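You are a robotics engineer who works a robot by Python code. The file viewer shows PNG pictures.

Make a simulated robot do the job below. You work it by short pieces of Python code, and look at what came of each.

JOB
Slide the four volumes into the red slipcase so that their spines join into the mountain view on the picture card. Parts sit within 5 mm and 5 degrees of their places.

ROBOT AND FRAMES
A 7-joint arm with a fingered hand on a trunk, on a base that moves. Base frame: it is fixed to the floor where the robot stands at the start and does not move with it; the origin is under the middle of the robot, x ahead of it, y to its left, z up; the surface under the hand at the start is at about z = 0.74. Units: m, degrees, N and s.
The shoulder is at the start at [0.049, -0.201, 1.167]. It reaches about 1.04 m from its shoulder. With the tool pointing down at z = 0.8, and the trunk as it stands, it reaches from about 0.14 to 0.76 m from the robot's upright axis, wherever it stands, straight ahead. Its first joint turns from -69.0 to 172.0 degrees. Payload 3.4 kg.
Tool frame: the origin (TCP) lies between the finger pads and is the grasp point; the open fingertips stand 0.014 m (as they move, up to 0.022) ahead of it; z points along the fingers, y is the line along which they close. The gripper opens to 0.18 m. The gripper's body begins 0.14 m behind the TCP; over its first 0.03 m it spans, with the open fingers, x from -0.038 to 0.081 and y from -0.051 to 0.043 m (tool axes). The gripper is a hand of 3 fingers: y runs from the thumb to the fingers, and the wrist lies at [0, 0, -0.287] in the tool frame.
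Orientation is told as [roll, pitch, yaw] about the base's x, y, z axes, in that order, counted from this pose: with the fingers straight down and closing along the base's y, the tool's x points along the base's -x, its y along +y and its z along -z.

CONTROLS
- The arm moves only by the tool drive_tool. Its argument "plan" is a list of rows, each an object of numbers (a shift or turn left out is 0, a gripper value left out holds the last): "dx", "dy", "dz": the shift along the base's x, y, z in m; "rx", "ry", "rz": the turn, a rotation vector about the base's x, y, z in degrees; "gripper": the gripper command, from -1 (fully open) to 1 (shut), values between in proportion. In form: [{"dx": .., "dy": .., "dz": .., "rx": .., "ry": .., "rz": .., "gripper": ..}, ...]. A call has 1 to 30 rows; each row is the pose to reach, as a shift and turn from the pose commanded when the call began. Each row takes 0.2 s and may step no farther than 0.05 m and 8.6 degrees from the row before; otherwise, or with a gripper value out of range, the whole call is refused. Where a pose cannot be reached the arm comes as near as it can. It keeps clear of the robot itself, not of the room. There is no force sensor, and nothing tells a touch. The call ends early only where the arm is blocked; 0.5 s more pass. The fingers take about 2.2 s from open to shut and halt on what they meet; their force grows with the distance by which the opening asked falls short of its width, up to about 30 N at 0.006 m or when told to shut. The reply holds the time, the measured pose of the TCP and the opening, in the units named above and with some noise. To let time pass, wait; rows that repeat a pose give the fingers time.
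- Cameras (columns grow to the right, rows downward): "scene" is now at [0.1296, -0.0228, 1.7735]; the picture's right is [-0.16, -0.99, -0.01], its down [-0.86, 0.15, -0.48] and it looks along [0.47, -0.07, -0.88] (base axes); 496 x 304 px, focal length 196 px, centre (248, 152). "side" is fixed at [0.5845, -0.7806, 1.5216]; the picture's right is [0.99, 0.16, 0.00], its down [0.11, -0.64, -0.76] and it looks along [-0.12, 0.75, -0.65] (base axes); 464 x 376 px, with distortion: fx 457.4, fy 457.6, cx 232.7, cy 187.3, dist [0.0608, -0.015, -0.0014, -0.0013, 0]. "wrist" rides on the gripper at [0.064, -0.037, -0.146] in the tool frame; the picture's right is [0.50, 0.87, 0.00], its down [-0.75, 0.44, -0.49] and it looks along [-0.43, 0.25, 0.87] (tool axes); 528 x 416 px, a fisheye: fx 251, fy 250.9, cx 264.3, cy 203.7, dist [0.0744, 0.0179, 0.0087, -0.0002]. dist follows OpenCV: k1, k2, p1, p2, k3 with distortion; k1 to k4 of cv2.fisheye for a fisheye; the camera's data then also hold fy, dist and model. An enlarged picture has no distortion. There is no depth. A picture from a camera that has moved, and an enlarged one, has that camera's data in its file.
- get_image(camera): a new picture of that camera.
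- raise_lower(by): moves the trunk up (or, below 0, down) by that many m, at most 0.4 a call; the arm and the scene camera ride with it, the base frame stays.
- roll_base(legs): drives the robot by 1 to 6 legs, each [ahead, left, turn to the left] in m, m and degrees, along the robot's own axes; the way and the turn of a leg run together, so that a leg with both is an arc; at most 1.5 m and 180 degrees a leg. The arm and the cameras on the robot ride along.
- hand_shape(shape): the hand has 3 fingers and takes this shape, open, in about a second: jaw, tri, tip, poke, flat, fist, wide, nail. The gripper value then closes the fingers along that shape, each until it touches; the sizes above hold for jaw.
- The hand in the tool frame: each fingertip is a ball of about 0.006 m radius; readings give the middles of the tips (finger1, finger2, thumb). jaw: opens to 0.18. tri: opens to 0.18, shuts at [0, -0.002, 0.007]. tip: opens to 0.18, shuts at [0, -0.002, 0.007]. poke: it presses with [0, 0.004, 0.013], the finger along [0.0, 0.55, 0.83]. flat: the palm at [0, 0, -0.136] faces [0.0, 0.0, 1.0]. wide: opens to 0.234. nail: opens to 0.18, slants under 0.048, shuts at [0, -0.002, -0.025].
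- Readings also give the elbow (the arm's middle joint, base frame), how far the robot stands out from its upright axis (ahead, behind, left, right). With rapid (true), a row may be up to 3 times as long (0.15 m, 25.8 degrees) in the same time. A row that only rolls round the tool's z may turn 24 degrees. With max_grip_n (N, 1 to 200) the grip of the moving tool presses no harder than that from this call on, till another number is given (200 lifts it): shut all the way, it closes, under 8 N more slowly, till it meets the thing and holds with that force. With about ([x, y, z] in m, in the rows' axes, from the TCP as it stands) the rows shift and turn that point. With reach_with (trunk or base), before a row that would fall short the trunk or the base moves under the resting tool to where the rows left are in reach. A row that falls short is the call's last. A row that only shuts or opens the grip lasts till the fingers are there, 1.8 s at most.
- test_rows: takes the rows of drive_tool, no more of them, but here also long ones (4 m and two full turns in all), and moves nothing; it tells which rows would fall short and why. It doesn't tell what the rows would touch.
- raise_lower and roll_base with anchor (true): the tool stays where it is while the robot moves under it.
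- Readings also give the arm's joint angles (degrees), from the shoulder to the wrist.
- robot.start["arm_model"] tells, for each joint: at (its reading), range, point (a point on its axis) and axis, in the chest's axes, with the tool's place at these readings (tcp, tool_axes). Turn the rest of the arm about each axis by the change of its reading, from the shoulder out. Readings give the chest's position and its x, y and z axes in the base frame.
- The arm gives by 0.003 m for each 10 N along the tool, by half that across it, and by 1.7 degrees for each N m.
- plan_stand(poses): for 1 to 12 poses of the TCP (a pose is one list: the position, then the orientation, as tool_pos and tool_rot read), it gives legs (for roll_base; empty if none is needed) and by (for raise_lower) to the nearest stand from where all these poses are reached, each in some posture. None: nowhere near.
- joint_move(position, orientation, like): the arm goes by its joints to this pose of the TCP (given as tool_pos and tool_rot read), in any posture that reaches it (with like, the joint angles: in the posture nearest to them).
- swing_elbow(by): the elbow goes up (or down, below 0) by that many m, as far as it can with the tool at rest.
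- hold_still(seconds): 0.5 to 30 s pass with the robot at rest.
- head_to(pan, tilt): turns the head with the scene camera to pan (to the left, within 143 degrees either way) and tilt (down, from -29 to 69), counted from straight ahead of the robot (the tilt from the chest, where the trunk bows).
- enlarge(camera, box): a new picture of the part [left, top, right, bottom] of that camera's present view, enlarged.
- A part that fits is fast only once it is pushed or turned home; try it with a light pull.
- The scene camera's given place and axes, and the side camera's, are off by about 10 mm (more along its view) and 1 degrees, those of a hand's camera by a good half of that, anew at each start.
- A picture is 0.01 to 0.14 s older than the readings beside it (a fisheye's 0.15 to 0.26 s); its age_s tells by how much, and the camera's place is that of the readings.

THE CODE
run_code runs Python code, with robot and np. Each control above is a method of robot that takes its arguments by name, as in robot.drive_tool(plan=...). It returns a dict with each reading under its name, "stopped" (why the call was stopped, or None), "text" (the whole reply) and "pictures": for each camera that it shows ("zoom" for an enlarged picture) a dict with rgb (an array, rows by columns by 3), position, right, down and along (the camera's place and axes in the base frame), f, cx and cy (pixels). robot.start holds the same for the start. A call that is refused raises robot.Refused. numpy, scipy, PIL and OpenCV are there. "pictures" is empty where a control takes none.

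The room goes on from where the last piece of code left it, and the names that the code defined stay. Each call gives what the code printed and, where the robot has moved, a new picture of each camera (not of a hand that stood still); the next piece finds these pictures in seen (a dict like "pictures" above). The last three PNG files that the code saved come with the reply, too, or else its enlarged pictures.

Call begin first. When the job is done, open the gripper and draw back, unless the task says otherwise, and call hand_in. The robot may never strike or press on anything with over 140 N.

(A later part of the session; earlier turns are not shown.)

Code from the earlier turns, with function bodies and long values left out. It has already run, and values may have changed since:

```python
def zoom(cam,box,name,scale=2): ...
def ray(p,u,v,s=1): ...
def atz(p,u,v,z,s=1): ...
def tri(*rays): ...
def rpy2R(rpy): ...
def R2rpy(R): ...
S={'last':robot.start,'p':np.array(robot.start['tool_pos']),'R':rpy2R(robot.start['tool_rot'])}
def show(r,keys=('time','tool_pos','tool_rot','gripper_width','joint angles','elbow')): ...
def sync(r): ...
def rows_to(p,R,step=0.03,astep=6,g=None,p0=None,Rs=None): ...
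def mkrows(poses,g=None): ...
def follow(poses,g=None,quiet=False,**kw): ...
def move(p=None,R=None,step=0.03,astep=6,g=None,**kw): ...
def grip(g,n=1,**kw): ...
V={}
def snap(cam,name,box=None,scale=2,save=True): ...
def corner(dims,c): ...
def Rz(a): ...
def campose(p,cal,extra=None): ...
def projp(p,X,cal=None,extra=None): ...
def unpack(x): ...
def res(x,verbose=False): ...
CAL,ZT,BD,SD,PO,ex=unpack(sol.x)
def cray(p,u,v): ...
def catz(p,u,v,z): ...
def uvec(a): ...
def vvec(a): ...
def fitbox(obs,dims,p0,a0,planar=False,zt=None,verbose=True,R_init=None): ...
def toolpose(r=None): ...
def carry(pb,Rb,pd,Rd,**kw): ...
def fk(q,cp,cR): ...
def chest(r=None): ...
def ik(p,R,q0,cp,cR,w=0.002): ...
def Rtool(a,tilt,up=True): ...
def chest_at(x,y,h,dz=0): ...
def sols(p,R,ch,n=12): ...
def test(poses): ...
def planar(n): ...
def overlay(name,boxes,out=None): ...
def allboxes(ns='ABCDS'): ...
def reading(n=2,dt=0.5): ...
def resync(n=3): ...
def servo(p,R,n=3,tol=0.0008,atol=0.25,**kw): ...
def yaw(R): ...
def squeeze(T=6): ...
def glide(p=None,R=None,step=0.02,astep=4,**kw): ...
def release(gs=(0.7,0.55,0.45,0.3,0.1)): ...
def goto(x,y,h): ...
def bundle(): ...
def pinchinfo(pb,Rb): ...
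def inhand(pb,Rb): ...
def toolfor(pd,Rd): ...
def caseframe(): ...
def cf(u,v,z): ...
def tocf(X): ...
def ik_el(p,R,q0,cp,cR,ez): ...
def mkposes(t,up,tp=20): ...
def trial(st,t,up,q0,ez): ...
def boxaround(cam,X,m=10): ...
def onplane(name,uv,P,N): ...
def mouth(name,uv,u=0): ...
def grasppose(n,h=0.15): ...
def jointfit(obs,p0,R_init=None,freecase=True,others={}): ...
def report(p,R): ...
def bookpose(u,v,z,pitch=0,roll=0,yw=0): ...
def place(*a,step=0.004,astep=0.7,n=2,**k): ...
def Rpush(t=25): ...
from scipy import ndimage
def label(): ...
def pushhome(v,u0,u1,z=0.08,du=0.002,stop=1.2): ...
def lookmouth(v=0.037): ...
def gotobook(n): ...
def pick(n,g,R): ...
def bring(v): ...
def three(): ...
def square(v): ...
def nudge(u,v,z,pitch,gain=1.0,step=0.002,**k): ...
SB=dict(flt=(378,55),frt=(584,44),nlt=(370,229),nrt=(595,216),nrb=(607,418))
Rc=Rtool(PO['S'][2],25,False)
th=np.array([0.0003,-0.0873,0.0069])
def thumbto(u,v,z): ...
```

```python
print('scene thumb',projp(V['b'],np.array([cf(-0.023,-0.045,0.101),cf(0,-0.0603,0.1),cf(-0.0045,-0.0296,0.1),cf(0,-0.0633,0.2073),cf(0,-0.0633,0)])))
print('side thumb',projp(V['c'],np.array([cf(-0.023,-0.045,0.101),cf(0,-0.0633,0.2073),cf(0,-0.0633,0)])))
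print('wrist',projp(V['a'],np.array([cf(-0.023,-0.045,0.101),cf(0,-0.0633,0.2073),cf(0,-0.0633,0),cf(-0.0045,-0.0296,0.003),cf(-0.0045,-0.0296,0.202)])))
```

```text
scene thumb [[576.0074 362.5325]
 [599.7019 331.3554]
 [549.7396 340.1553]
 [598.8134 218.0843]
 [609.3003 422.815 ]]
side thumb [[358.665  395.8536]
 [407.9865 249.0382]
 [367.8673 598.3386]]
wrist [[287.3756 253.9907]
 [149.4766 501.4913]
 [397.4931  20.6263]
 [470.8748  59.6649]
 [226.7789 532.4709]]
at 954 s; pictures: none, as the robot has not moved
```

```python
l0=label()
r=servo(thumbto(-0.02,-0.041,0.10),Rc)
for u in (-0.012,-0.006,0.0,0.007,0.015):
    r=move(thumbto(u,-0.041,0.10),step=0.002,quiet=True)
    l=label();print(u,(tocf(np.array(r['tool_pos'])+Rc@th)*1000).round(1),(l-l0).round(2),r['fingertips'][2])
    if np.abs(l-l0).max()>0.6: break
BOXW=boxaround('wrist',[cf(0,v_,z) for v_ in(-.064,.064) for z in (0,.207)])
snap('wrist','a',BOXW);snap('scene','b',[205,135,265,200])
```

```text
time: 955.4 | tool_pos: [0.6149, 0.0411, 0.844] | tool_rot: [0.1, -65.0, -24.0] | gripper_width: 0.1638 | joint angles: [92.1, 16.1, -118.1, 91.0, 13.3, -74.0, 25.3] | elbow: [0.161, -0.1179, 1.0899] | stopped: None
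-0.012 [-10.9 -41.3  99. ] [0. 0.] [0.0003, -0.0873, 0.0069]
-0.006 [ -7.3 -40.9  99.9] [0. 0.] [0.0003, -0.0873, 0.0069]
0.0 [ -0.4 -39.4  99.3] [-0.  0.] [0.0003, -0.0873, 0.0069]
0.007 [  6.8 -40.9  99.5] [0. 0.] [0.0003, -0.0873, 0.0069]
0.015 [ 15.6 -42.2  99.4] [0.   0.01] [0.0003, -0.0873, 0.0069]
at 962 s; pictures: scene, wrist, side, a.png, b.png
```

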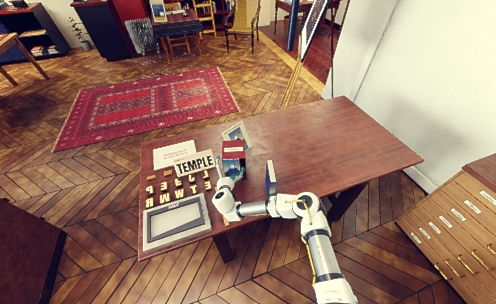

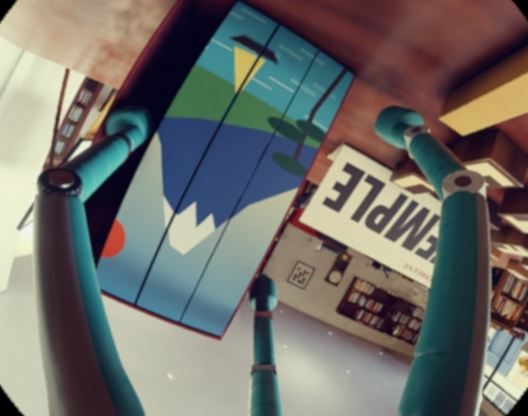

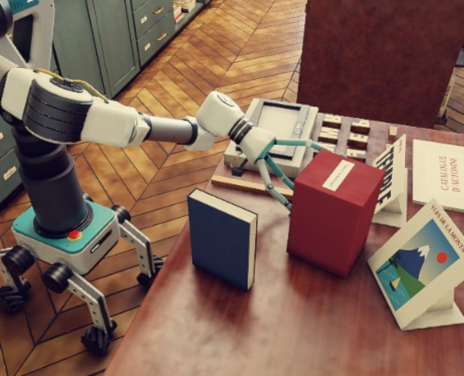

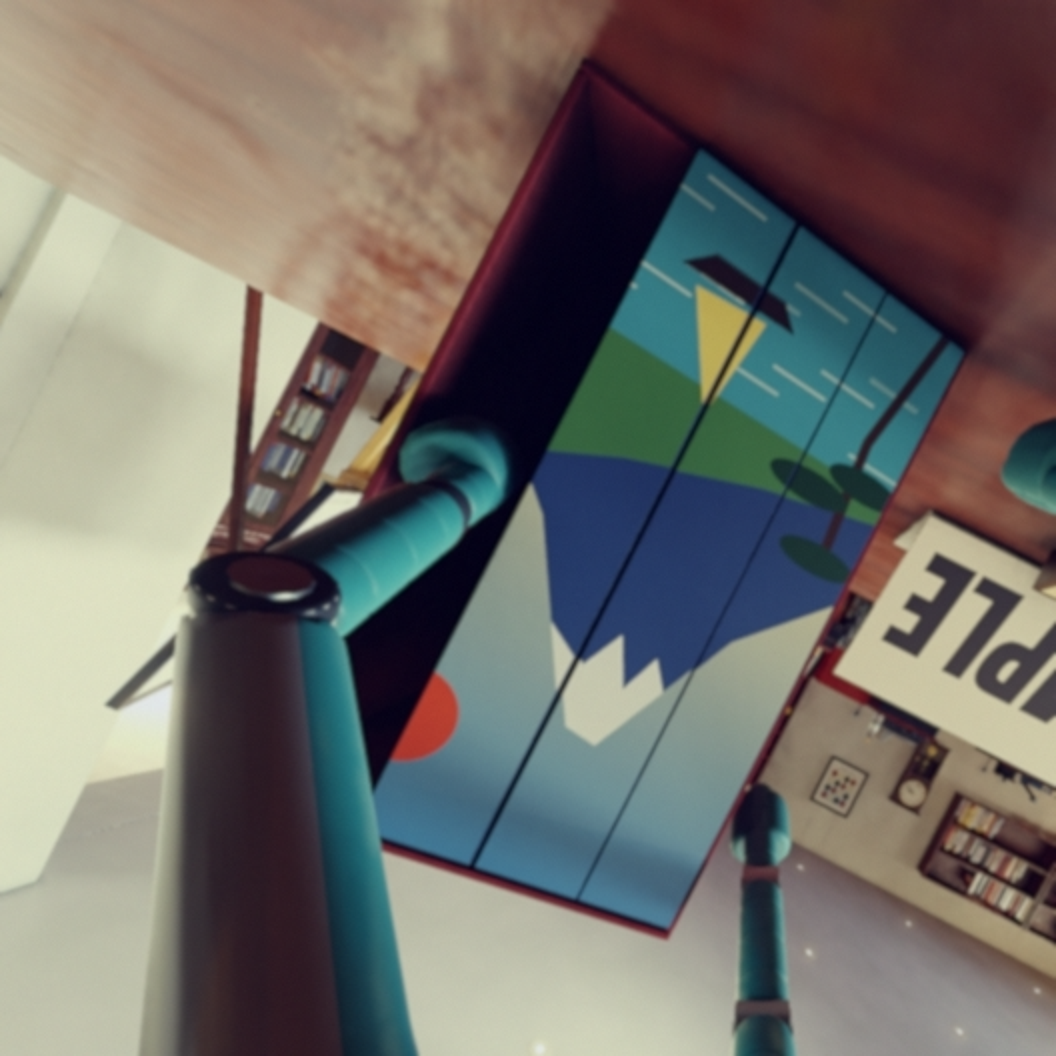

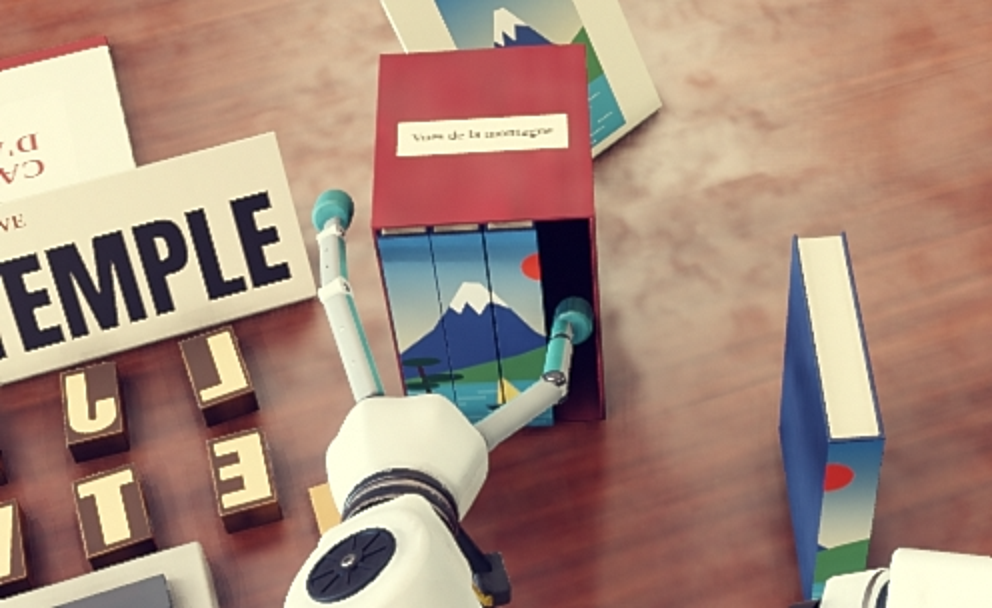

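```python
def gapw(save=False,name='g'):
    "dark width of the seams (mm) at two heights, from the wrist camera"
    p=snap('wrist',name,BOXW,save=save);im=p['rgb'].astype(float).sum(2)
    out=[]
    for zs in ((0.008,0.02),(0.165,0.195)):
        vs=np.arange(-0.015,0.045,0.0001);pr=[]
        for z in np.linspace(*zs,12):
            uv=projp(dict(p,s=1),np.array([cf(-0.0045,v,z) for v in vs]))
            pr.append(ndimage.map_coordinates(im,[uv[:,1],uv[:,0]],order=1))
        pr=np.median(pr,0)
        for v0 in (0.001,0.031):
            m=np.abs(vs-v0)<0.006;k=np.argmin(np.where(m,pr,1e9));w=slice(max(k-25,0),k+25)
            bg=np.median(pr[max(k-45,0):k+45]);out.append((round(vs[k]*1000,1),round(float((1-pr[w]/bg).sum()*0.1),2)))
    return out
print(gapw())
for v in np.arange(-0.040,-0.0315,0.001):
    r=move(thumbto(0.015,v,0.10),step=0.001,quiet=True)
    l=label();print(round(v*1000,1),(tocf(np.array(r['tool_pos'])+Rc@th)*1000).round(1),(l-l0).round(2),r['fingertips'][2],gapw())
    if np.abs(l-l0).max()>0.3: break
snap('wrist','a',BOXW);snap('scene','b',[205,135,265,200])
```

```text
[(np.float64(1.6), 1.1), (np.float64(31.7), 0.43), (np.float64(1.2), 1.04), (np.float64(31.5), 0.43)]
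-40.0 [ 15.3 -42.   99.3] [0. 0.] [0.0003, -0.0873, 0.0069] [(np.float64(1.2), 1.13), (np.float64(31.6), 0.42), (np.float64(1.0), 1.05), (np.float64(31.3), 0.45)]
-39.0 [ 15.5 -39.1 100.4] [0.   0.01] [0.0003, -0.0873, 0.0069] [(np.float64(1.6), 1.13), (np.float64(31.9), 0.4), (np.float64(1.4), 1.05), (np.float64(31.8), 0.44)]
-38.0 [ 14.9 -36.2 100.6] [ 0. -0.] [0.0003, -0.0873, 0.0069] [(np.float64(3.4), 1.14), (np.float64(33.8), 0.43), (np.float64(3.3), 1.06), (np.float64(33.7), 0.46)]
-37.0 [ 15.  -36.2 100.9] [ 0. -0.] [0.0003, -0.0873, 0.0069] [(np.float64(2.3), 1.07), (np.float64(32.7), 0.45), (np.float64(2.2), 1.06), (np.float64(32.5), 0.45)]
-36.0 [ 14.  -35.6  98.5] [ 0.01 -0.04] [0.0003, -0.0873, 0.0069] [(np.float64(2.7), 1.11), (np.float64(32.8), 0.48), (np.float64(2.6), 1.05), (np.float64(32.9), 0.43)]
-35.0 [ 15.6 -35.5 100.1] [ 0.02 -0.01] [0.0002, -0.0876, 0.0075] [(np.float64(2.3), 1.02), (np.float64(32.2), 0.46), (np.float64(2.2), 0.79), (np.float64(32.2), 0.42)]
-34.0 [ 14.6 -33.2  99.1] [ 0.01 -0.03] [0.0002, -0.0876, 0.0075] [(np.float64(2.8), 0.91), (np.float64(32.8), 0.45), (np.float64(2.7), 0.79), (np.float64(32.8), 0.43)]
-33.0 [ 14.6 -33.2  99.1] [ 0.01 -0.01] [0.0002, -0.0876, 0.0075] [(np.float64(1.9), 0.94), (np.float64(31.8), 0.48), (np.float64(2.0), 0.48), (np.float64(31.7), 0.45)]
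-32.0 [ 15.4 -33.4  99.5] [-0.02  0.05] [0.0002, -0.0876, 0.0075] [(np.float64(3.4), 0.66), (np.float64(33.3), 0.47), (np.float64(3.9), 0.48), (np.float64(33.6), 0.45)]
at 968 s; pictures: scene, wrist, side, a.png, b.png
```

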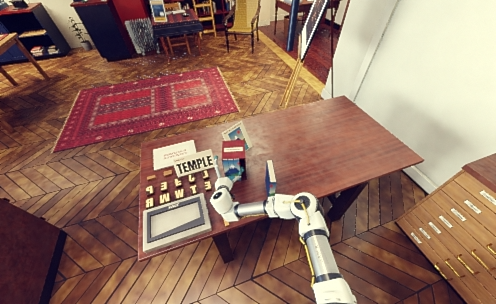

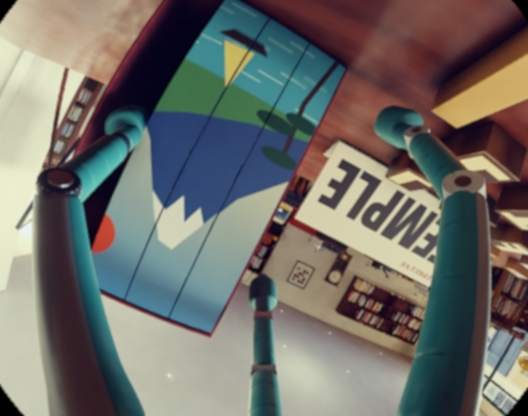

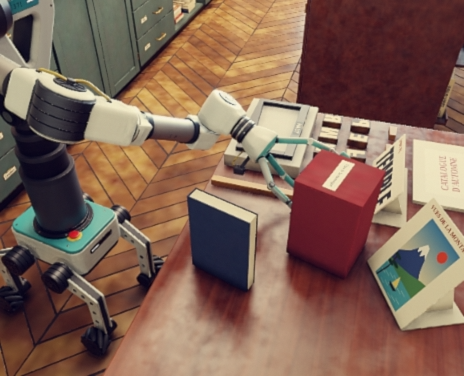

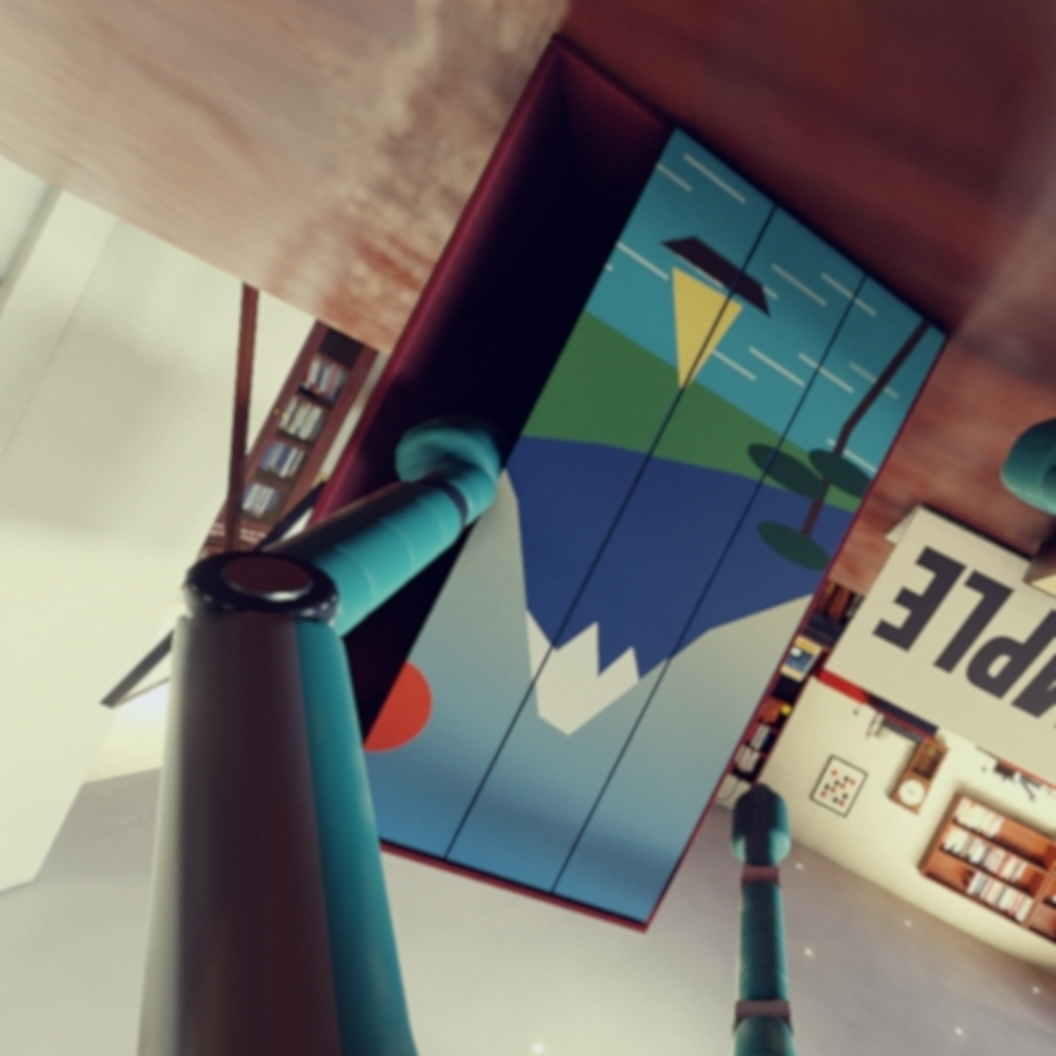

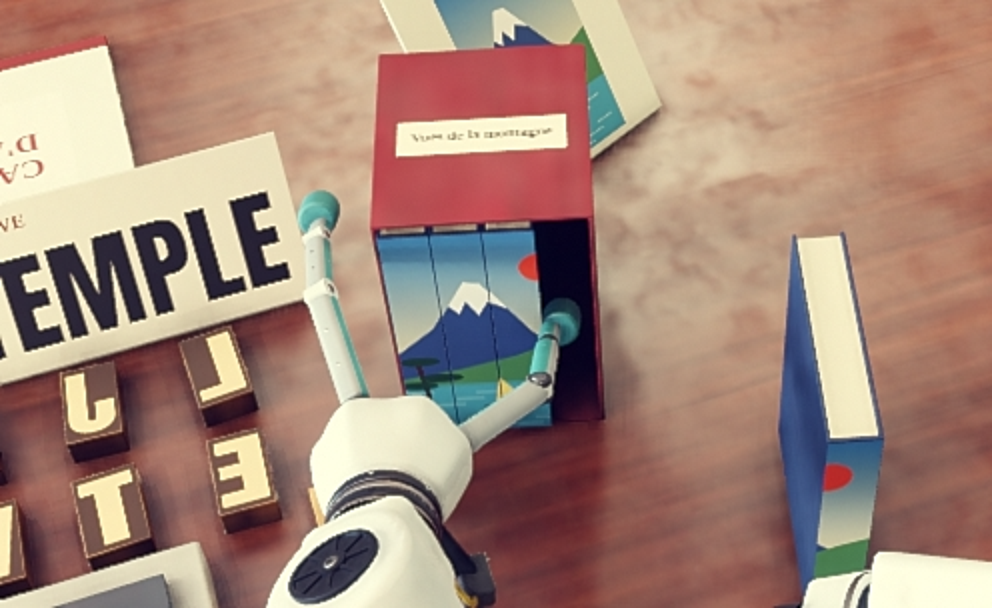

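```python
for v in (-0.0312,-0.0304,-0.0296):
    r=move(thumbto(0.015,v,0.10),step=0.001,quiet=True)
    l=label();print(round(v*1000,1),(tocf(np.array(r['tool_pos'])+Rc@th)*1000).round(1),(l-l0).round(2),r['fingertips'][2],gapw())
    if np.abs(l-l0).max()>0.2: break
r=move(thumbto(0.015,-0.039,0.10),step=0.002,quiet=True);print(gapw())
r=glide(thumbto(-0.05,-0.040,0.10),step=0.006)
r=glide(cf(-0.09,0.0,0.12),step=0.012)
r=robot.hold_still(seconds=1);resync()
BOXW=boxaround('wrist',[cf(0,v_,z) for v_ in(-.064,.064) for z in (0,.207)])
print(gapw(True,'a'),label()-l0)
snap('wrist','d',boxaround('wrist',[cf(0,v_,z) for v_ in(-.066,-0.0) for z in (0,.04)]))
snap('wrist','e',boxaround('wrist',[cf(0,v_,z) for v_ in(-.066,-0.0) for z in (0.17,.207)]))
```

```text
-31.2 [ 15.6 -33.1  99.6] [-0.02  0.05] [0.0002, -0.0876, 0.0075] [(np.float64(3.5), 0.52), (np.float64(33.3), 0.47), (np.float64(3.8), 0.47), (np.float64(33.5), 0.45)]
-30.4 [ 15.6 -33.2  99.8] [-0.01  0.08] [0.0002, -0.0876, 0.0075] [(np.float64(3.4), 0.42), (np.float64(33.1), 0.39), (np.float64(3.6), 0.47), (np.float64(33.3), 0.46)]
-29.6 [ 15.1 -32.2  99.4] [-0.04  0.16] [0.0002, -0.0876, 0.0075] [(np.float64(2.4), 0.47), (np.float64(31.8), 0.4), (np.float64(2.1), 0.47), (np.float64(31.9), 0.43)]
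[(np.float64(1.2), 0.59), (np.float64(31.1), 0.45), (np.float64(1.1), 0.53), (np.float64(31.1), 0.42)]
time: 975.3 | tool_pos: [0.5876, 0.0558, 0.8437] | tool_rot: [0.1, -65.0, -24.2] | gripper_width: 0.165 | joint angles: [92.2, 16.7, -118.6, 96.5, 12.7, -78.5, 26.8] | elbow: [0.1592, -0.1247, 1.0929] | stopped: None
time: 977.2 | tool_pos: [0.5383, 0.0263, 0.861] | tool_rot: [0.2, -65.2, -24.1] | gripper_width: 0.165 | joint angles: [94.3, 24.4, -119.6, 108.5, 10.5, -82.9, 27.5] | elbow: [0.1299, -0.1654, 1.1056] | stopped: None
[(np.float64(2.3), 0.65), (np.float64(32.2), 0.48), (np.float64(2.1), 0.56), (np.float64(32.0), 0.46)] [-0.0366  0.0896]
at 980 s; pictures: scene, wrist, side, a.png, d.png, e.png
```

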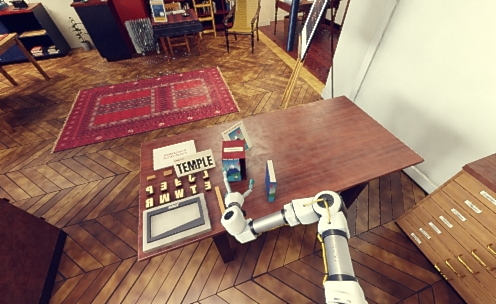

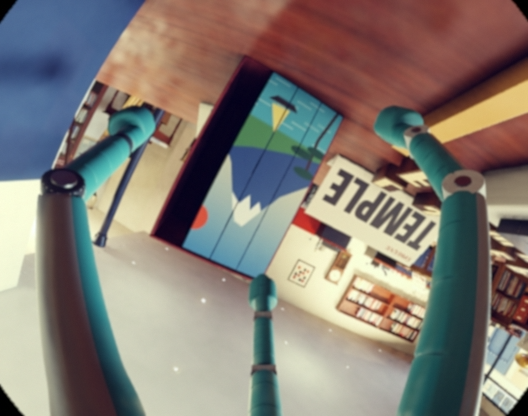

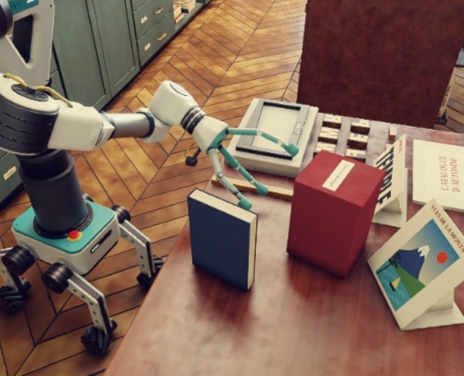

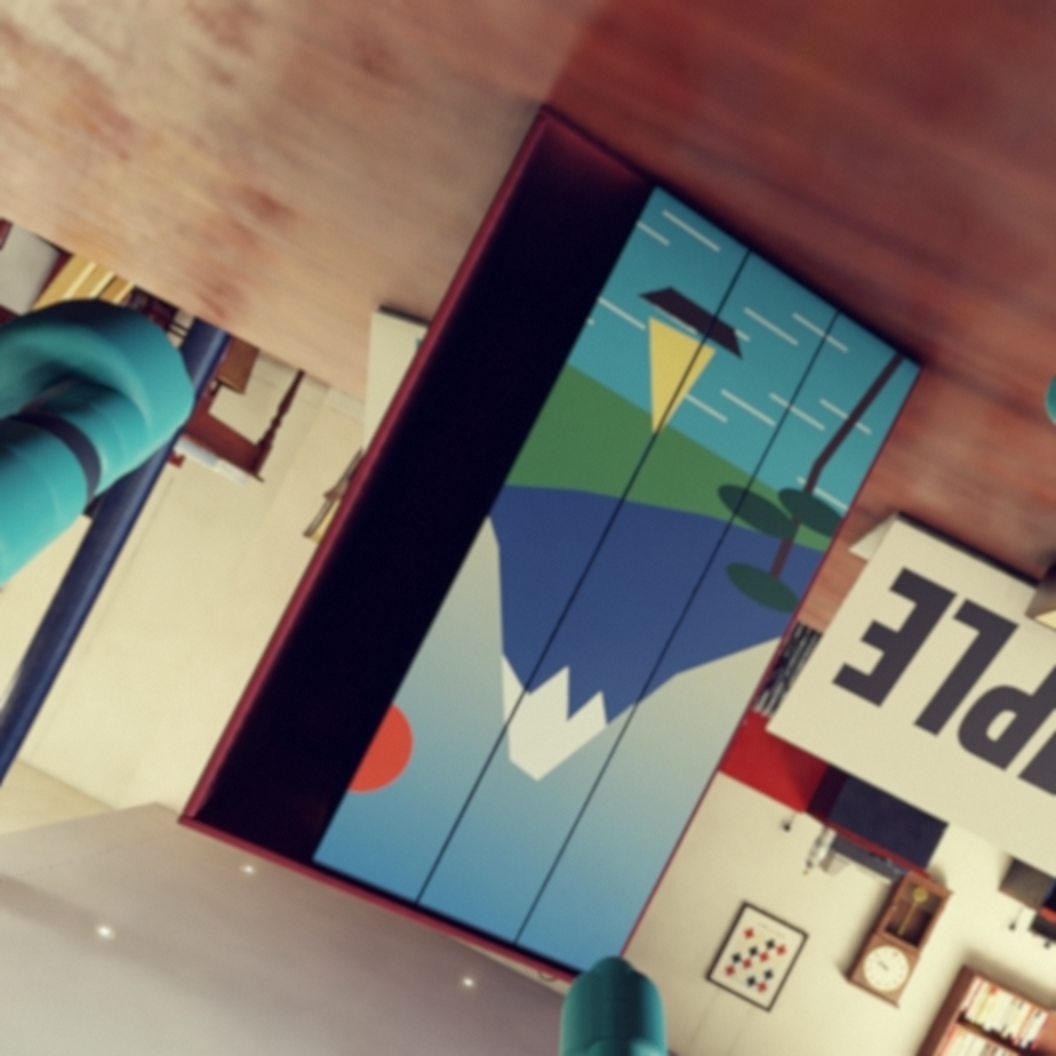

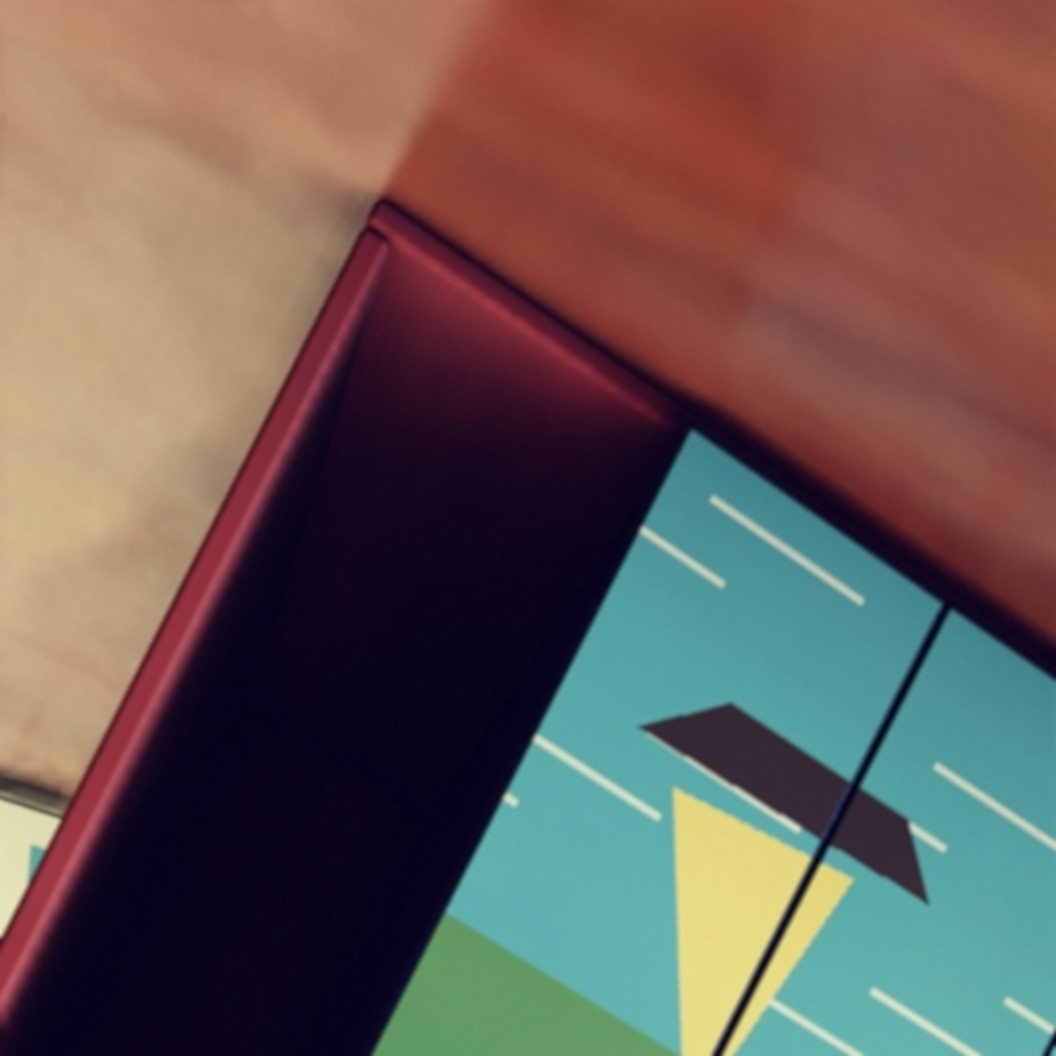

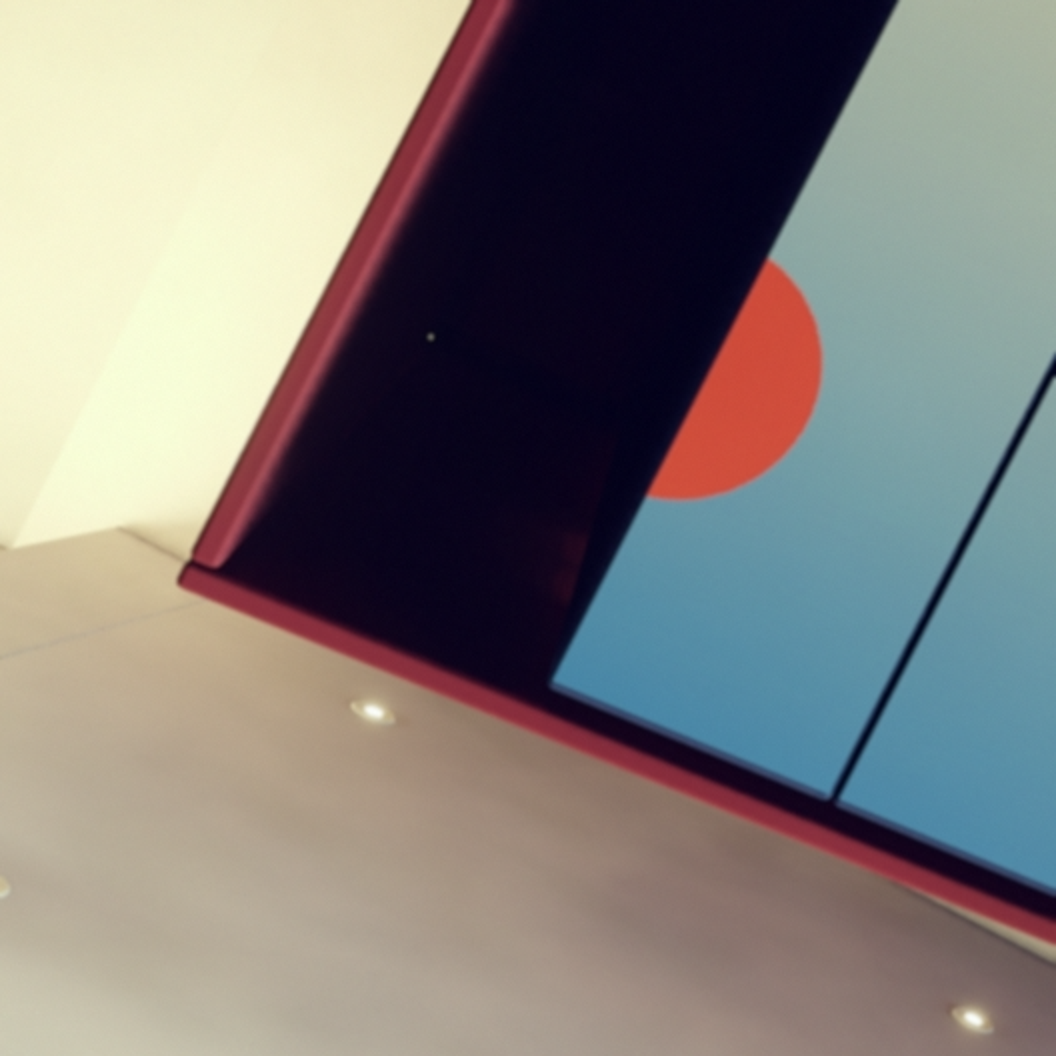

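```python
for nm,uv,u in [('d',(384,198),0),('d',(365,229),0),('d',(388,243),0),('d',(691,428),-0.0045),('d',(948,606),-0.0045),('e',(177,582),0),('e',(191,558),0),('e',(219,569),0),('e',(549,685),-0.0045),('e',(833,803),-0.0045)]:
    print(nm,uv,(mouth(nm,uv,u)*1000).round(1))
Rc_=Rtool(PO['S'][2],25,False)
r=grip(0.2)
r=glide(cf(-0.12,0.01,0.2),Rc_,step=0.02)
g,R=gotobook('B')
snap('wrist','a');overlay('a',allboxes('B'))
snap('scene','b',[250,140,310,215]);overlay('b',allboxes('B'))
snap('side','c',[175,170,295,300]);overlay('c',allboxes('B'))
```

```text
d (384, 198) [ -0.  -61.6  -0.5]
d (365, 229) [  0.  -61.9   2.9]
d (388, 243) [  0.  -59.5   2.8]
d (691, 428) [ -4.5 -27.2   3.3]
d (948, 606) [-4.5  2.5  3.6]
e (177, 582) [ -0.  -62.3 207.7]
e (191, 558) [ -0.  -62.1 205.1]
e (219, 569) [ -0.  -59.4 205. ]
e (549, 685) [ -4.5 -27.5 201.8]
e (833, 803) [ -4.5   2.3 201.8]
grip 0.0715 [[0.0375, 0.0216, 0.0068], [-0.037, 0.0215, 0.0078], [-0.0003, -0.0417, 0.0077]] None
time: 983.5 | tool_pos: [0.515, 0.0455, 0.9423] | tool_rot: [0.1, -65.1, -24.0] | gripper_width: 0.0715 | joint angles: [100.6, 25.3, -114.3, 117.7, 18.2, -89.8, 23.7] | elbow: [0.1321, -0.1692, 1.1453] | stopped: None
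every row is in reach
fingertips at the last pose, as now bent (base frame): [[0.464, -0.117, 1.086], [0.493, -0.131, 1.153], [0.454, -0.182, 1.119]]
time: 985.4 | tool_pos: [0.4916, 0.0441, 1.0722] | tool_rot: [0.1, -65.1, -24.0] | gripper_width: 0.0715 | joint angles: [111.2, 28.5, -104.5, 124.9, 32.3, -94.3, 16.6] | elbow: [0.1119, -0.1843, 1.2175] | stopped: None
time: 987.9 | tool_pos: [0.409, -0.1178, 1.07] | tool_rot: [-0.4, -65.0, -22.8] | gripper_width: 0.0715 | joint angles: [111.1, 58.9, -107.6, 138.4, 24.9, -81.5, 5.5] | elbow: [-0.0583, -0.2977, 1.1917] | stopped: None
time: 992.5 | tool_pos: [0.3534, -0.0936, 1.0122] | tool_rot: [-0.4, -65.1, -22.9] | gripper_width: 0.0715 | joint angles: [28.0, -0.8, -19.6, 141.1, -19.8, -99.9, -76.9] | elbow: [-0.0114, 0.0335, 0.8012] | stopped: None
time: 999.0 | tool_pos: [0.3597, -0.096, 0.8933] | tool_rot: [0.0, -65.2, -23.2] | gripper_width: 0.0715 | joint angles: [8.9, 1.2, -18.6, 134.9, -22.4, -75.1, -71.5] | elbow: [-0.1354, 0.0599, 0.7626] | stopped: None
at 999 s; pictures: scene, wrist, side, a.png, b.png, c.png
```

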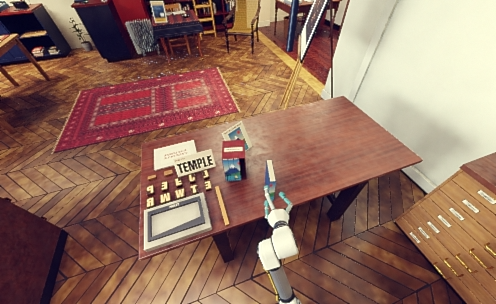

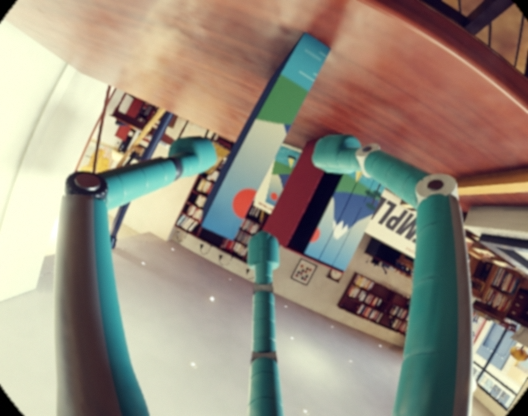

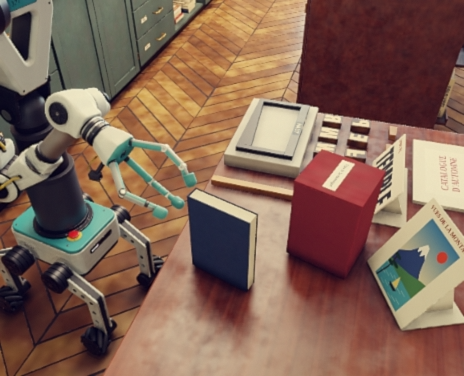

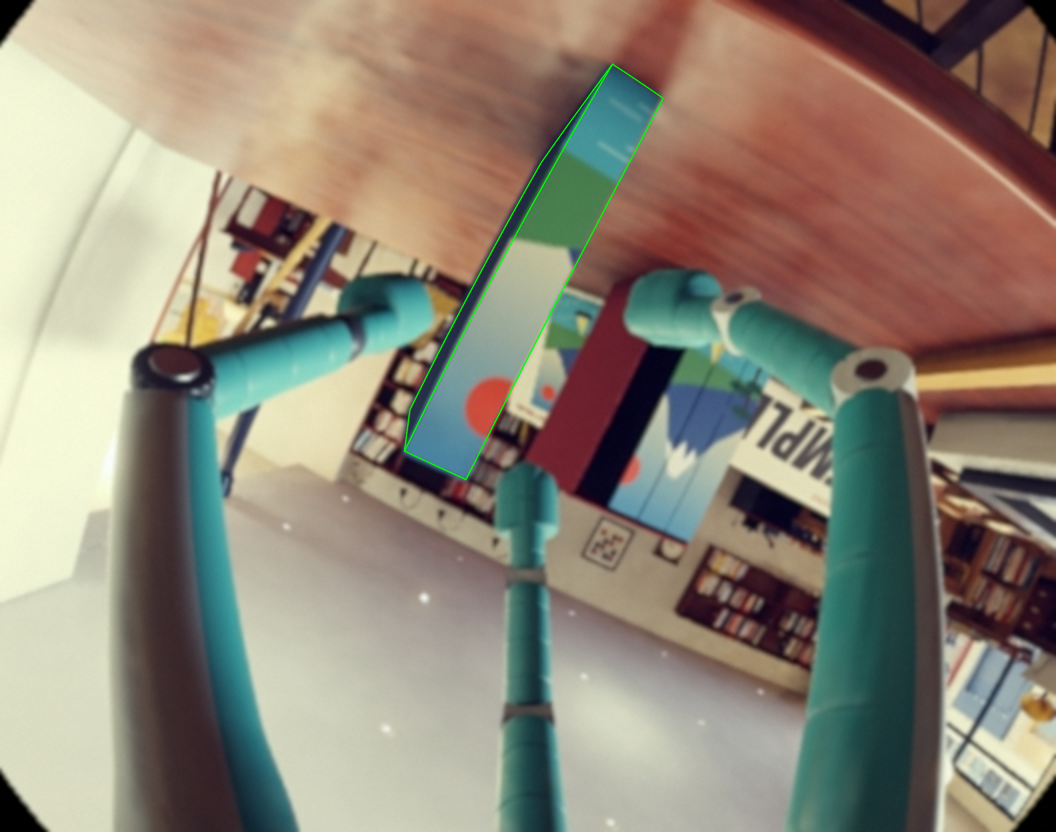

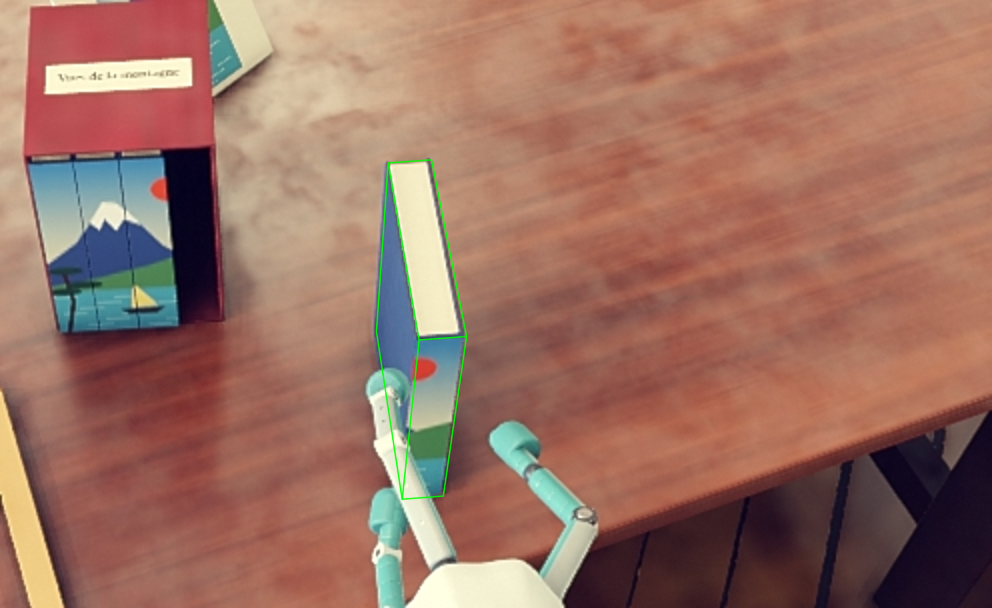

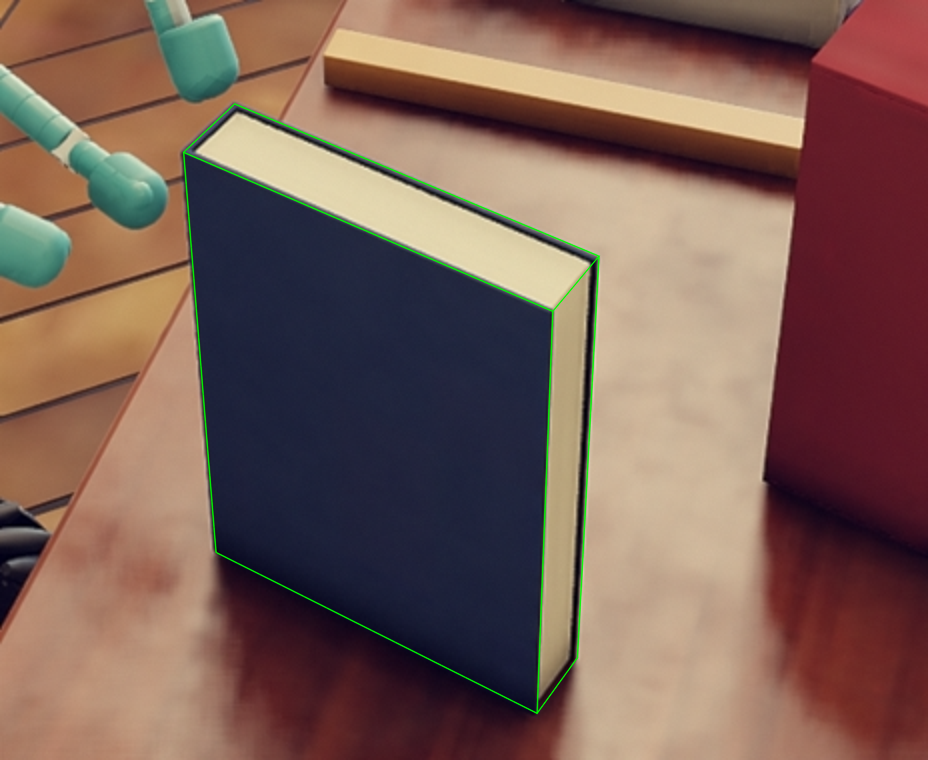

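```python
print(S['last']['elbow'], S['last'].get('chest'))
test([(g,R),(g+[0,0,0.03],R),(cf(-0.12,-0.033,0.18),Rc_),(cf(-0.04,-0.033,0.155),Rc_)])
pick('B',g,R)
```

```text
[-0.1354, 0.0599, 0.7626] None
every row is in reach
fingertips at the last pose, as now bent (base frame): [[0.57, -0.001, 0.859], [0.599, -0.015, 0.926], [0.559, -0.066, 0.892]]
time: 1003.1 | tool_pos: [0.4657, -0.1388, 0.8926] | tool_rot: [-0.2, -65.2, -23.1] | gripper_width: 0.0715 | joint angles: [22.8, 1.9, -14.6, 116.8, -16.4, -70.2, -70.7] | elbow: [-0.0471, 0.0242, 0.7837] | stopped: None
time: 1006.6 | tool_pos: [0.4636, -0.1402, 0.8921] | tool_rot: [-0.1, -65.1, -22.7] | gripper_width: 0.0715 | joint angles: [22.7, 2.3, -14.4, 117.2, -15.4, -70.2, -71.0] | elbow: [-0.0486, 0.0206, 0.7827] | stopped: None
grip 0.0511 [[0.0292, 0.0166, 0.0076], [-0.0283, 0.0168, 0.0087], [-0.0008, -0.0315, 0.009]] None
grip 0.0352 [[0.0157, 0.0111, 0.0081], [-0.0227, 0.0131, 0.0079], [0.0001, -0.0288, 0.0078]] None
0.0305 [[-0.0012, 0.0077, 0.0053], [-0.0067, 0.0083, 0.0031], [0.0003, -0.0281, 0.0061]]
0.0309 [[-0.0012, 0.0077, 0.0053], [-0.0067, 0.0083, 0.0031], [0.0004, -0.0287, 0.0058]]
0.0315 [[-0.0002, 0.0075, 0.0055], [-0.0061, 0.0073, 0.0036], [0.0004, -0.0287, 0.0058]]
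time: 1016.7 | tool_pos: [0.4639, -0.1403, 0.9076] | tool_rot: [0.2, -64.7, -23.1] | gripper_width: 0.0316 | joint angles: [24.5, 2.2, -14.6, 118.2, -15.2, -73.3, -71.3] | elbow: [-0.0394, 0.0185, 0.7872] | stopped: None
[[0.0015, 0.0045, 0.0068], [-0.0044, 0.0057, 0.0036], [0.0008, -0.0313, 0.0065]]
time: 1020.7 | tool_pos: [0.4638, -0.14, 0.9079] | tool_rot: [0.2, -64.7, -23.1] | gripper_width: 0.0317 | joint angles: [24.5, 2.2, -14.6, 118.2, -15.2, -73.3, -71.3] | elbow: [-0.0394, 0.0185, 0.7872] | stopped: None
[[0.0015, 0.0045, 0.0068], [-0.0034, 0.0058, 0.0033], [0.0008, -0.0313, 0.0065]]
at 1021 s; pictures: scene, wrist, side, a.png, b.png, c.png
```

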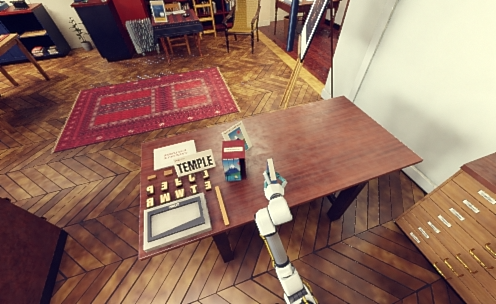

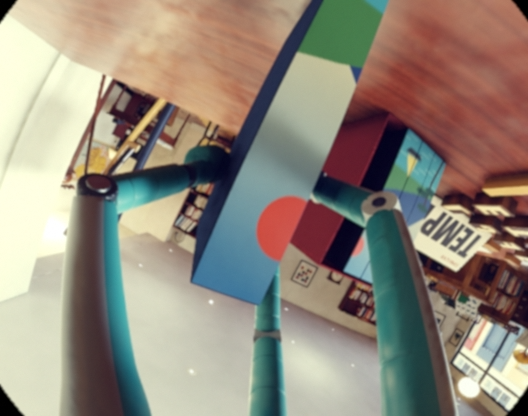

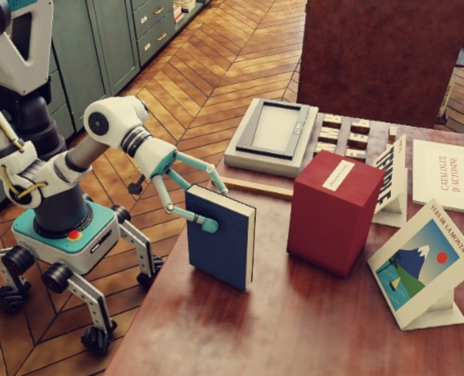

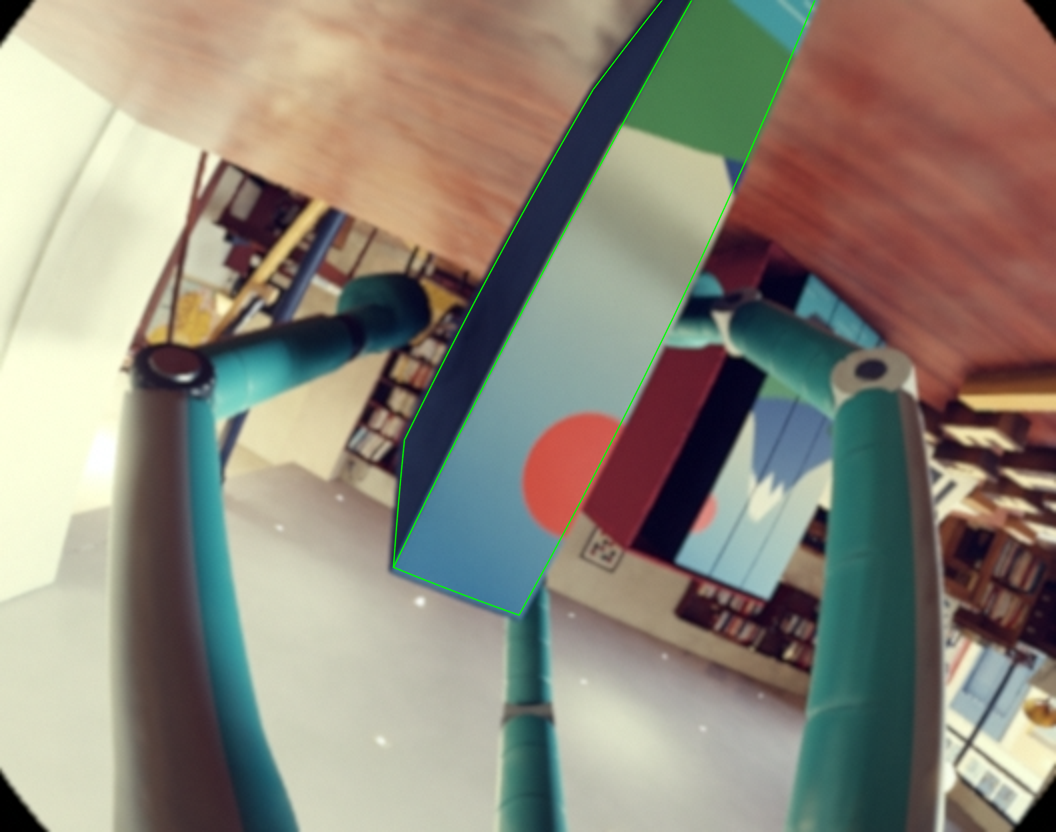

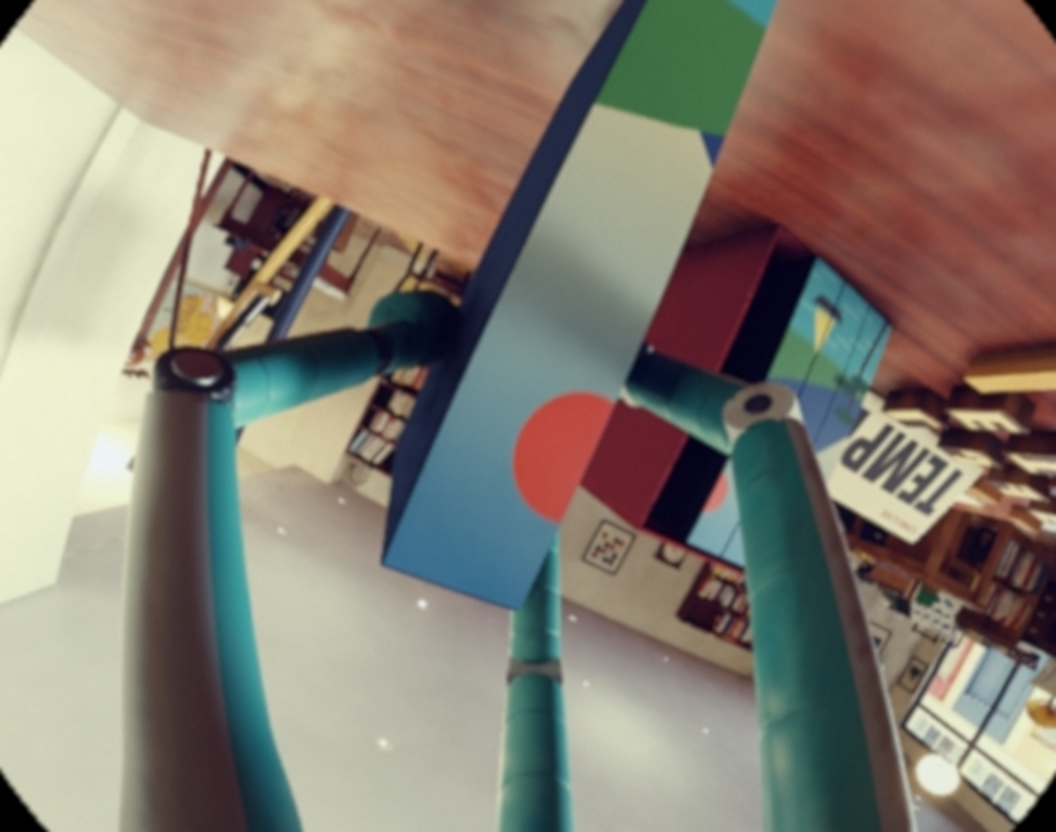

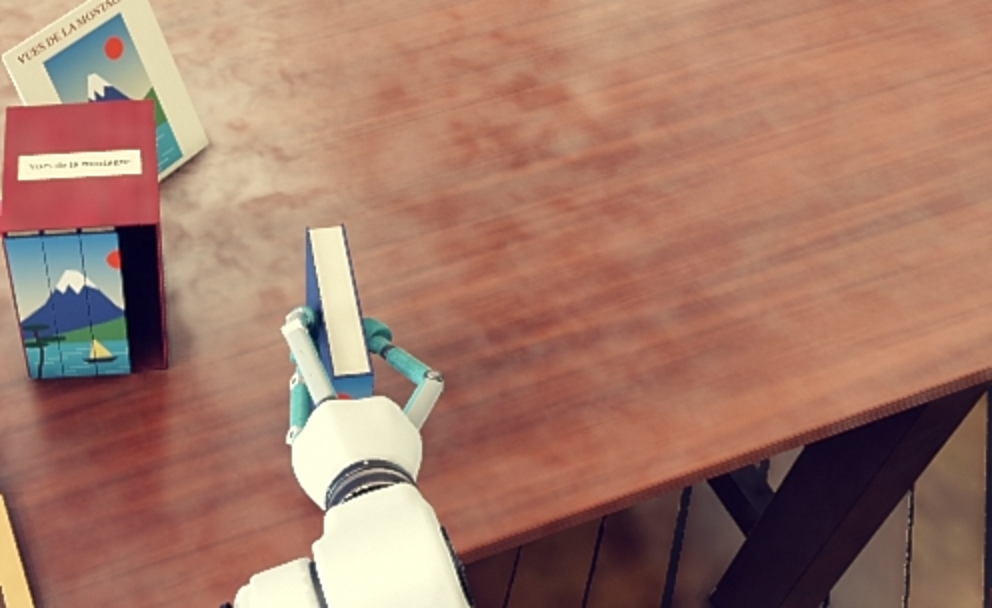

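```python
print(tocf(S['p']))
r=glide(cf(-0.12,-0.17,0.18),step=0.006);print(r['fingertips'])
square(-0.0445)
```

```text
[-0.0891 -0.1812  0.1673]
time: 1022.9 | tool_pos: [0.4402, -0.1173, 0.9195] | tool_rot: [0.2, -64.7, -23.1] | gripper_width: 0.0316 | joint angles: [22.7, 0.7, -16.5, 123.4, -17.7, -77.3, -71.8] | elbow: [-0.0465, 0.0348, 0.7828] | stopped: None
[[0.0015, 0.0045, 0.0068], [-0.0034, 0.0058, 0.0033], [0.0008, -0.0313, 0.0065]]
time: 1029.5 | tool_pos: [0.4956, 0.0077, 0.9199] | tool_rot: [0.1, -64.6, -24.2] | gripper_width: 0.0309 | joint angles: [26.3, -10.8, -29.0, 110.8, -34.6, -76.5, -62.2] | elbow: [-0.0062, 0.1077, 0.8007] | stopped: None
[[0.0016, 0.0057, 0.0074], [-0.0021, 0.0061, 0.002], [-0.0002, -0.0305, 0.0064]]
[[0.0016, 0.0057, 0.0074], [-0.0036, 0.0069, 0.0014], [-0.0002, -0.0305, 0.0064]]
[[0.0016, 0.0057, 0.0074], [-0.0036, 0.0069, 0.0014], [-0.0002, -0.0305, 0.0064]]
at 1040 s; pictures: scene, wrist, side, a.png, b.png, c.png
```

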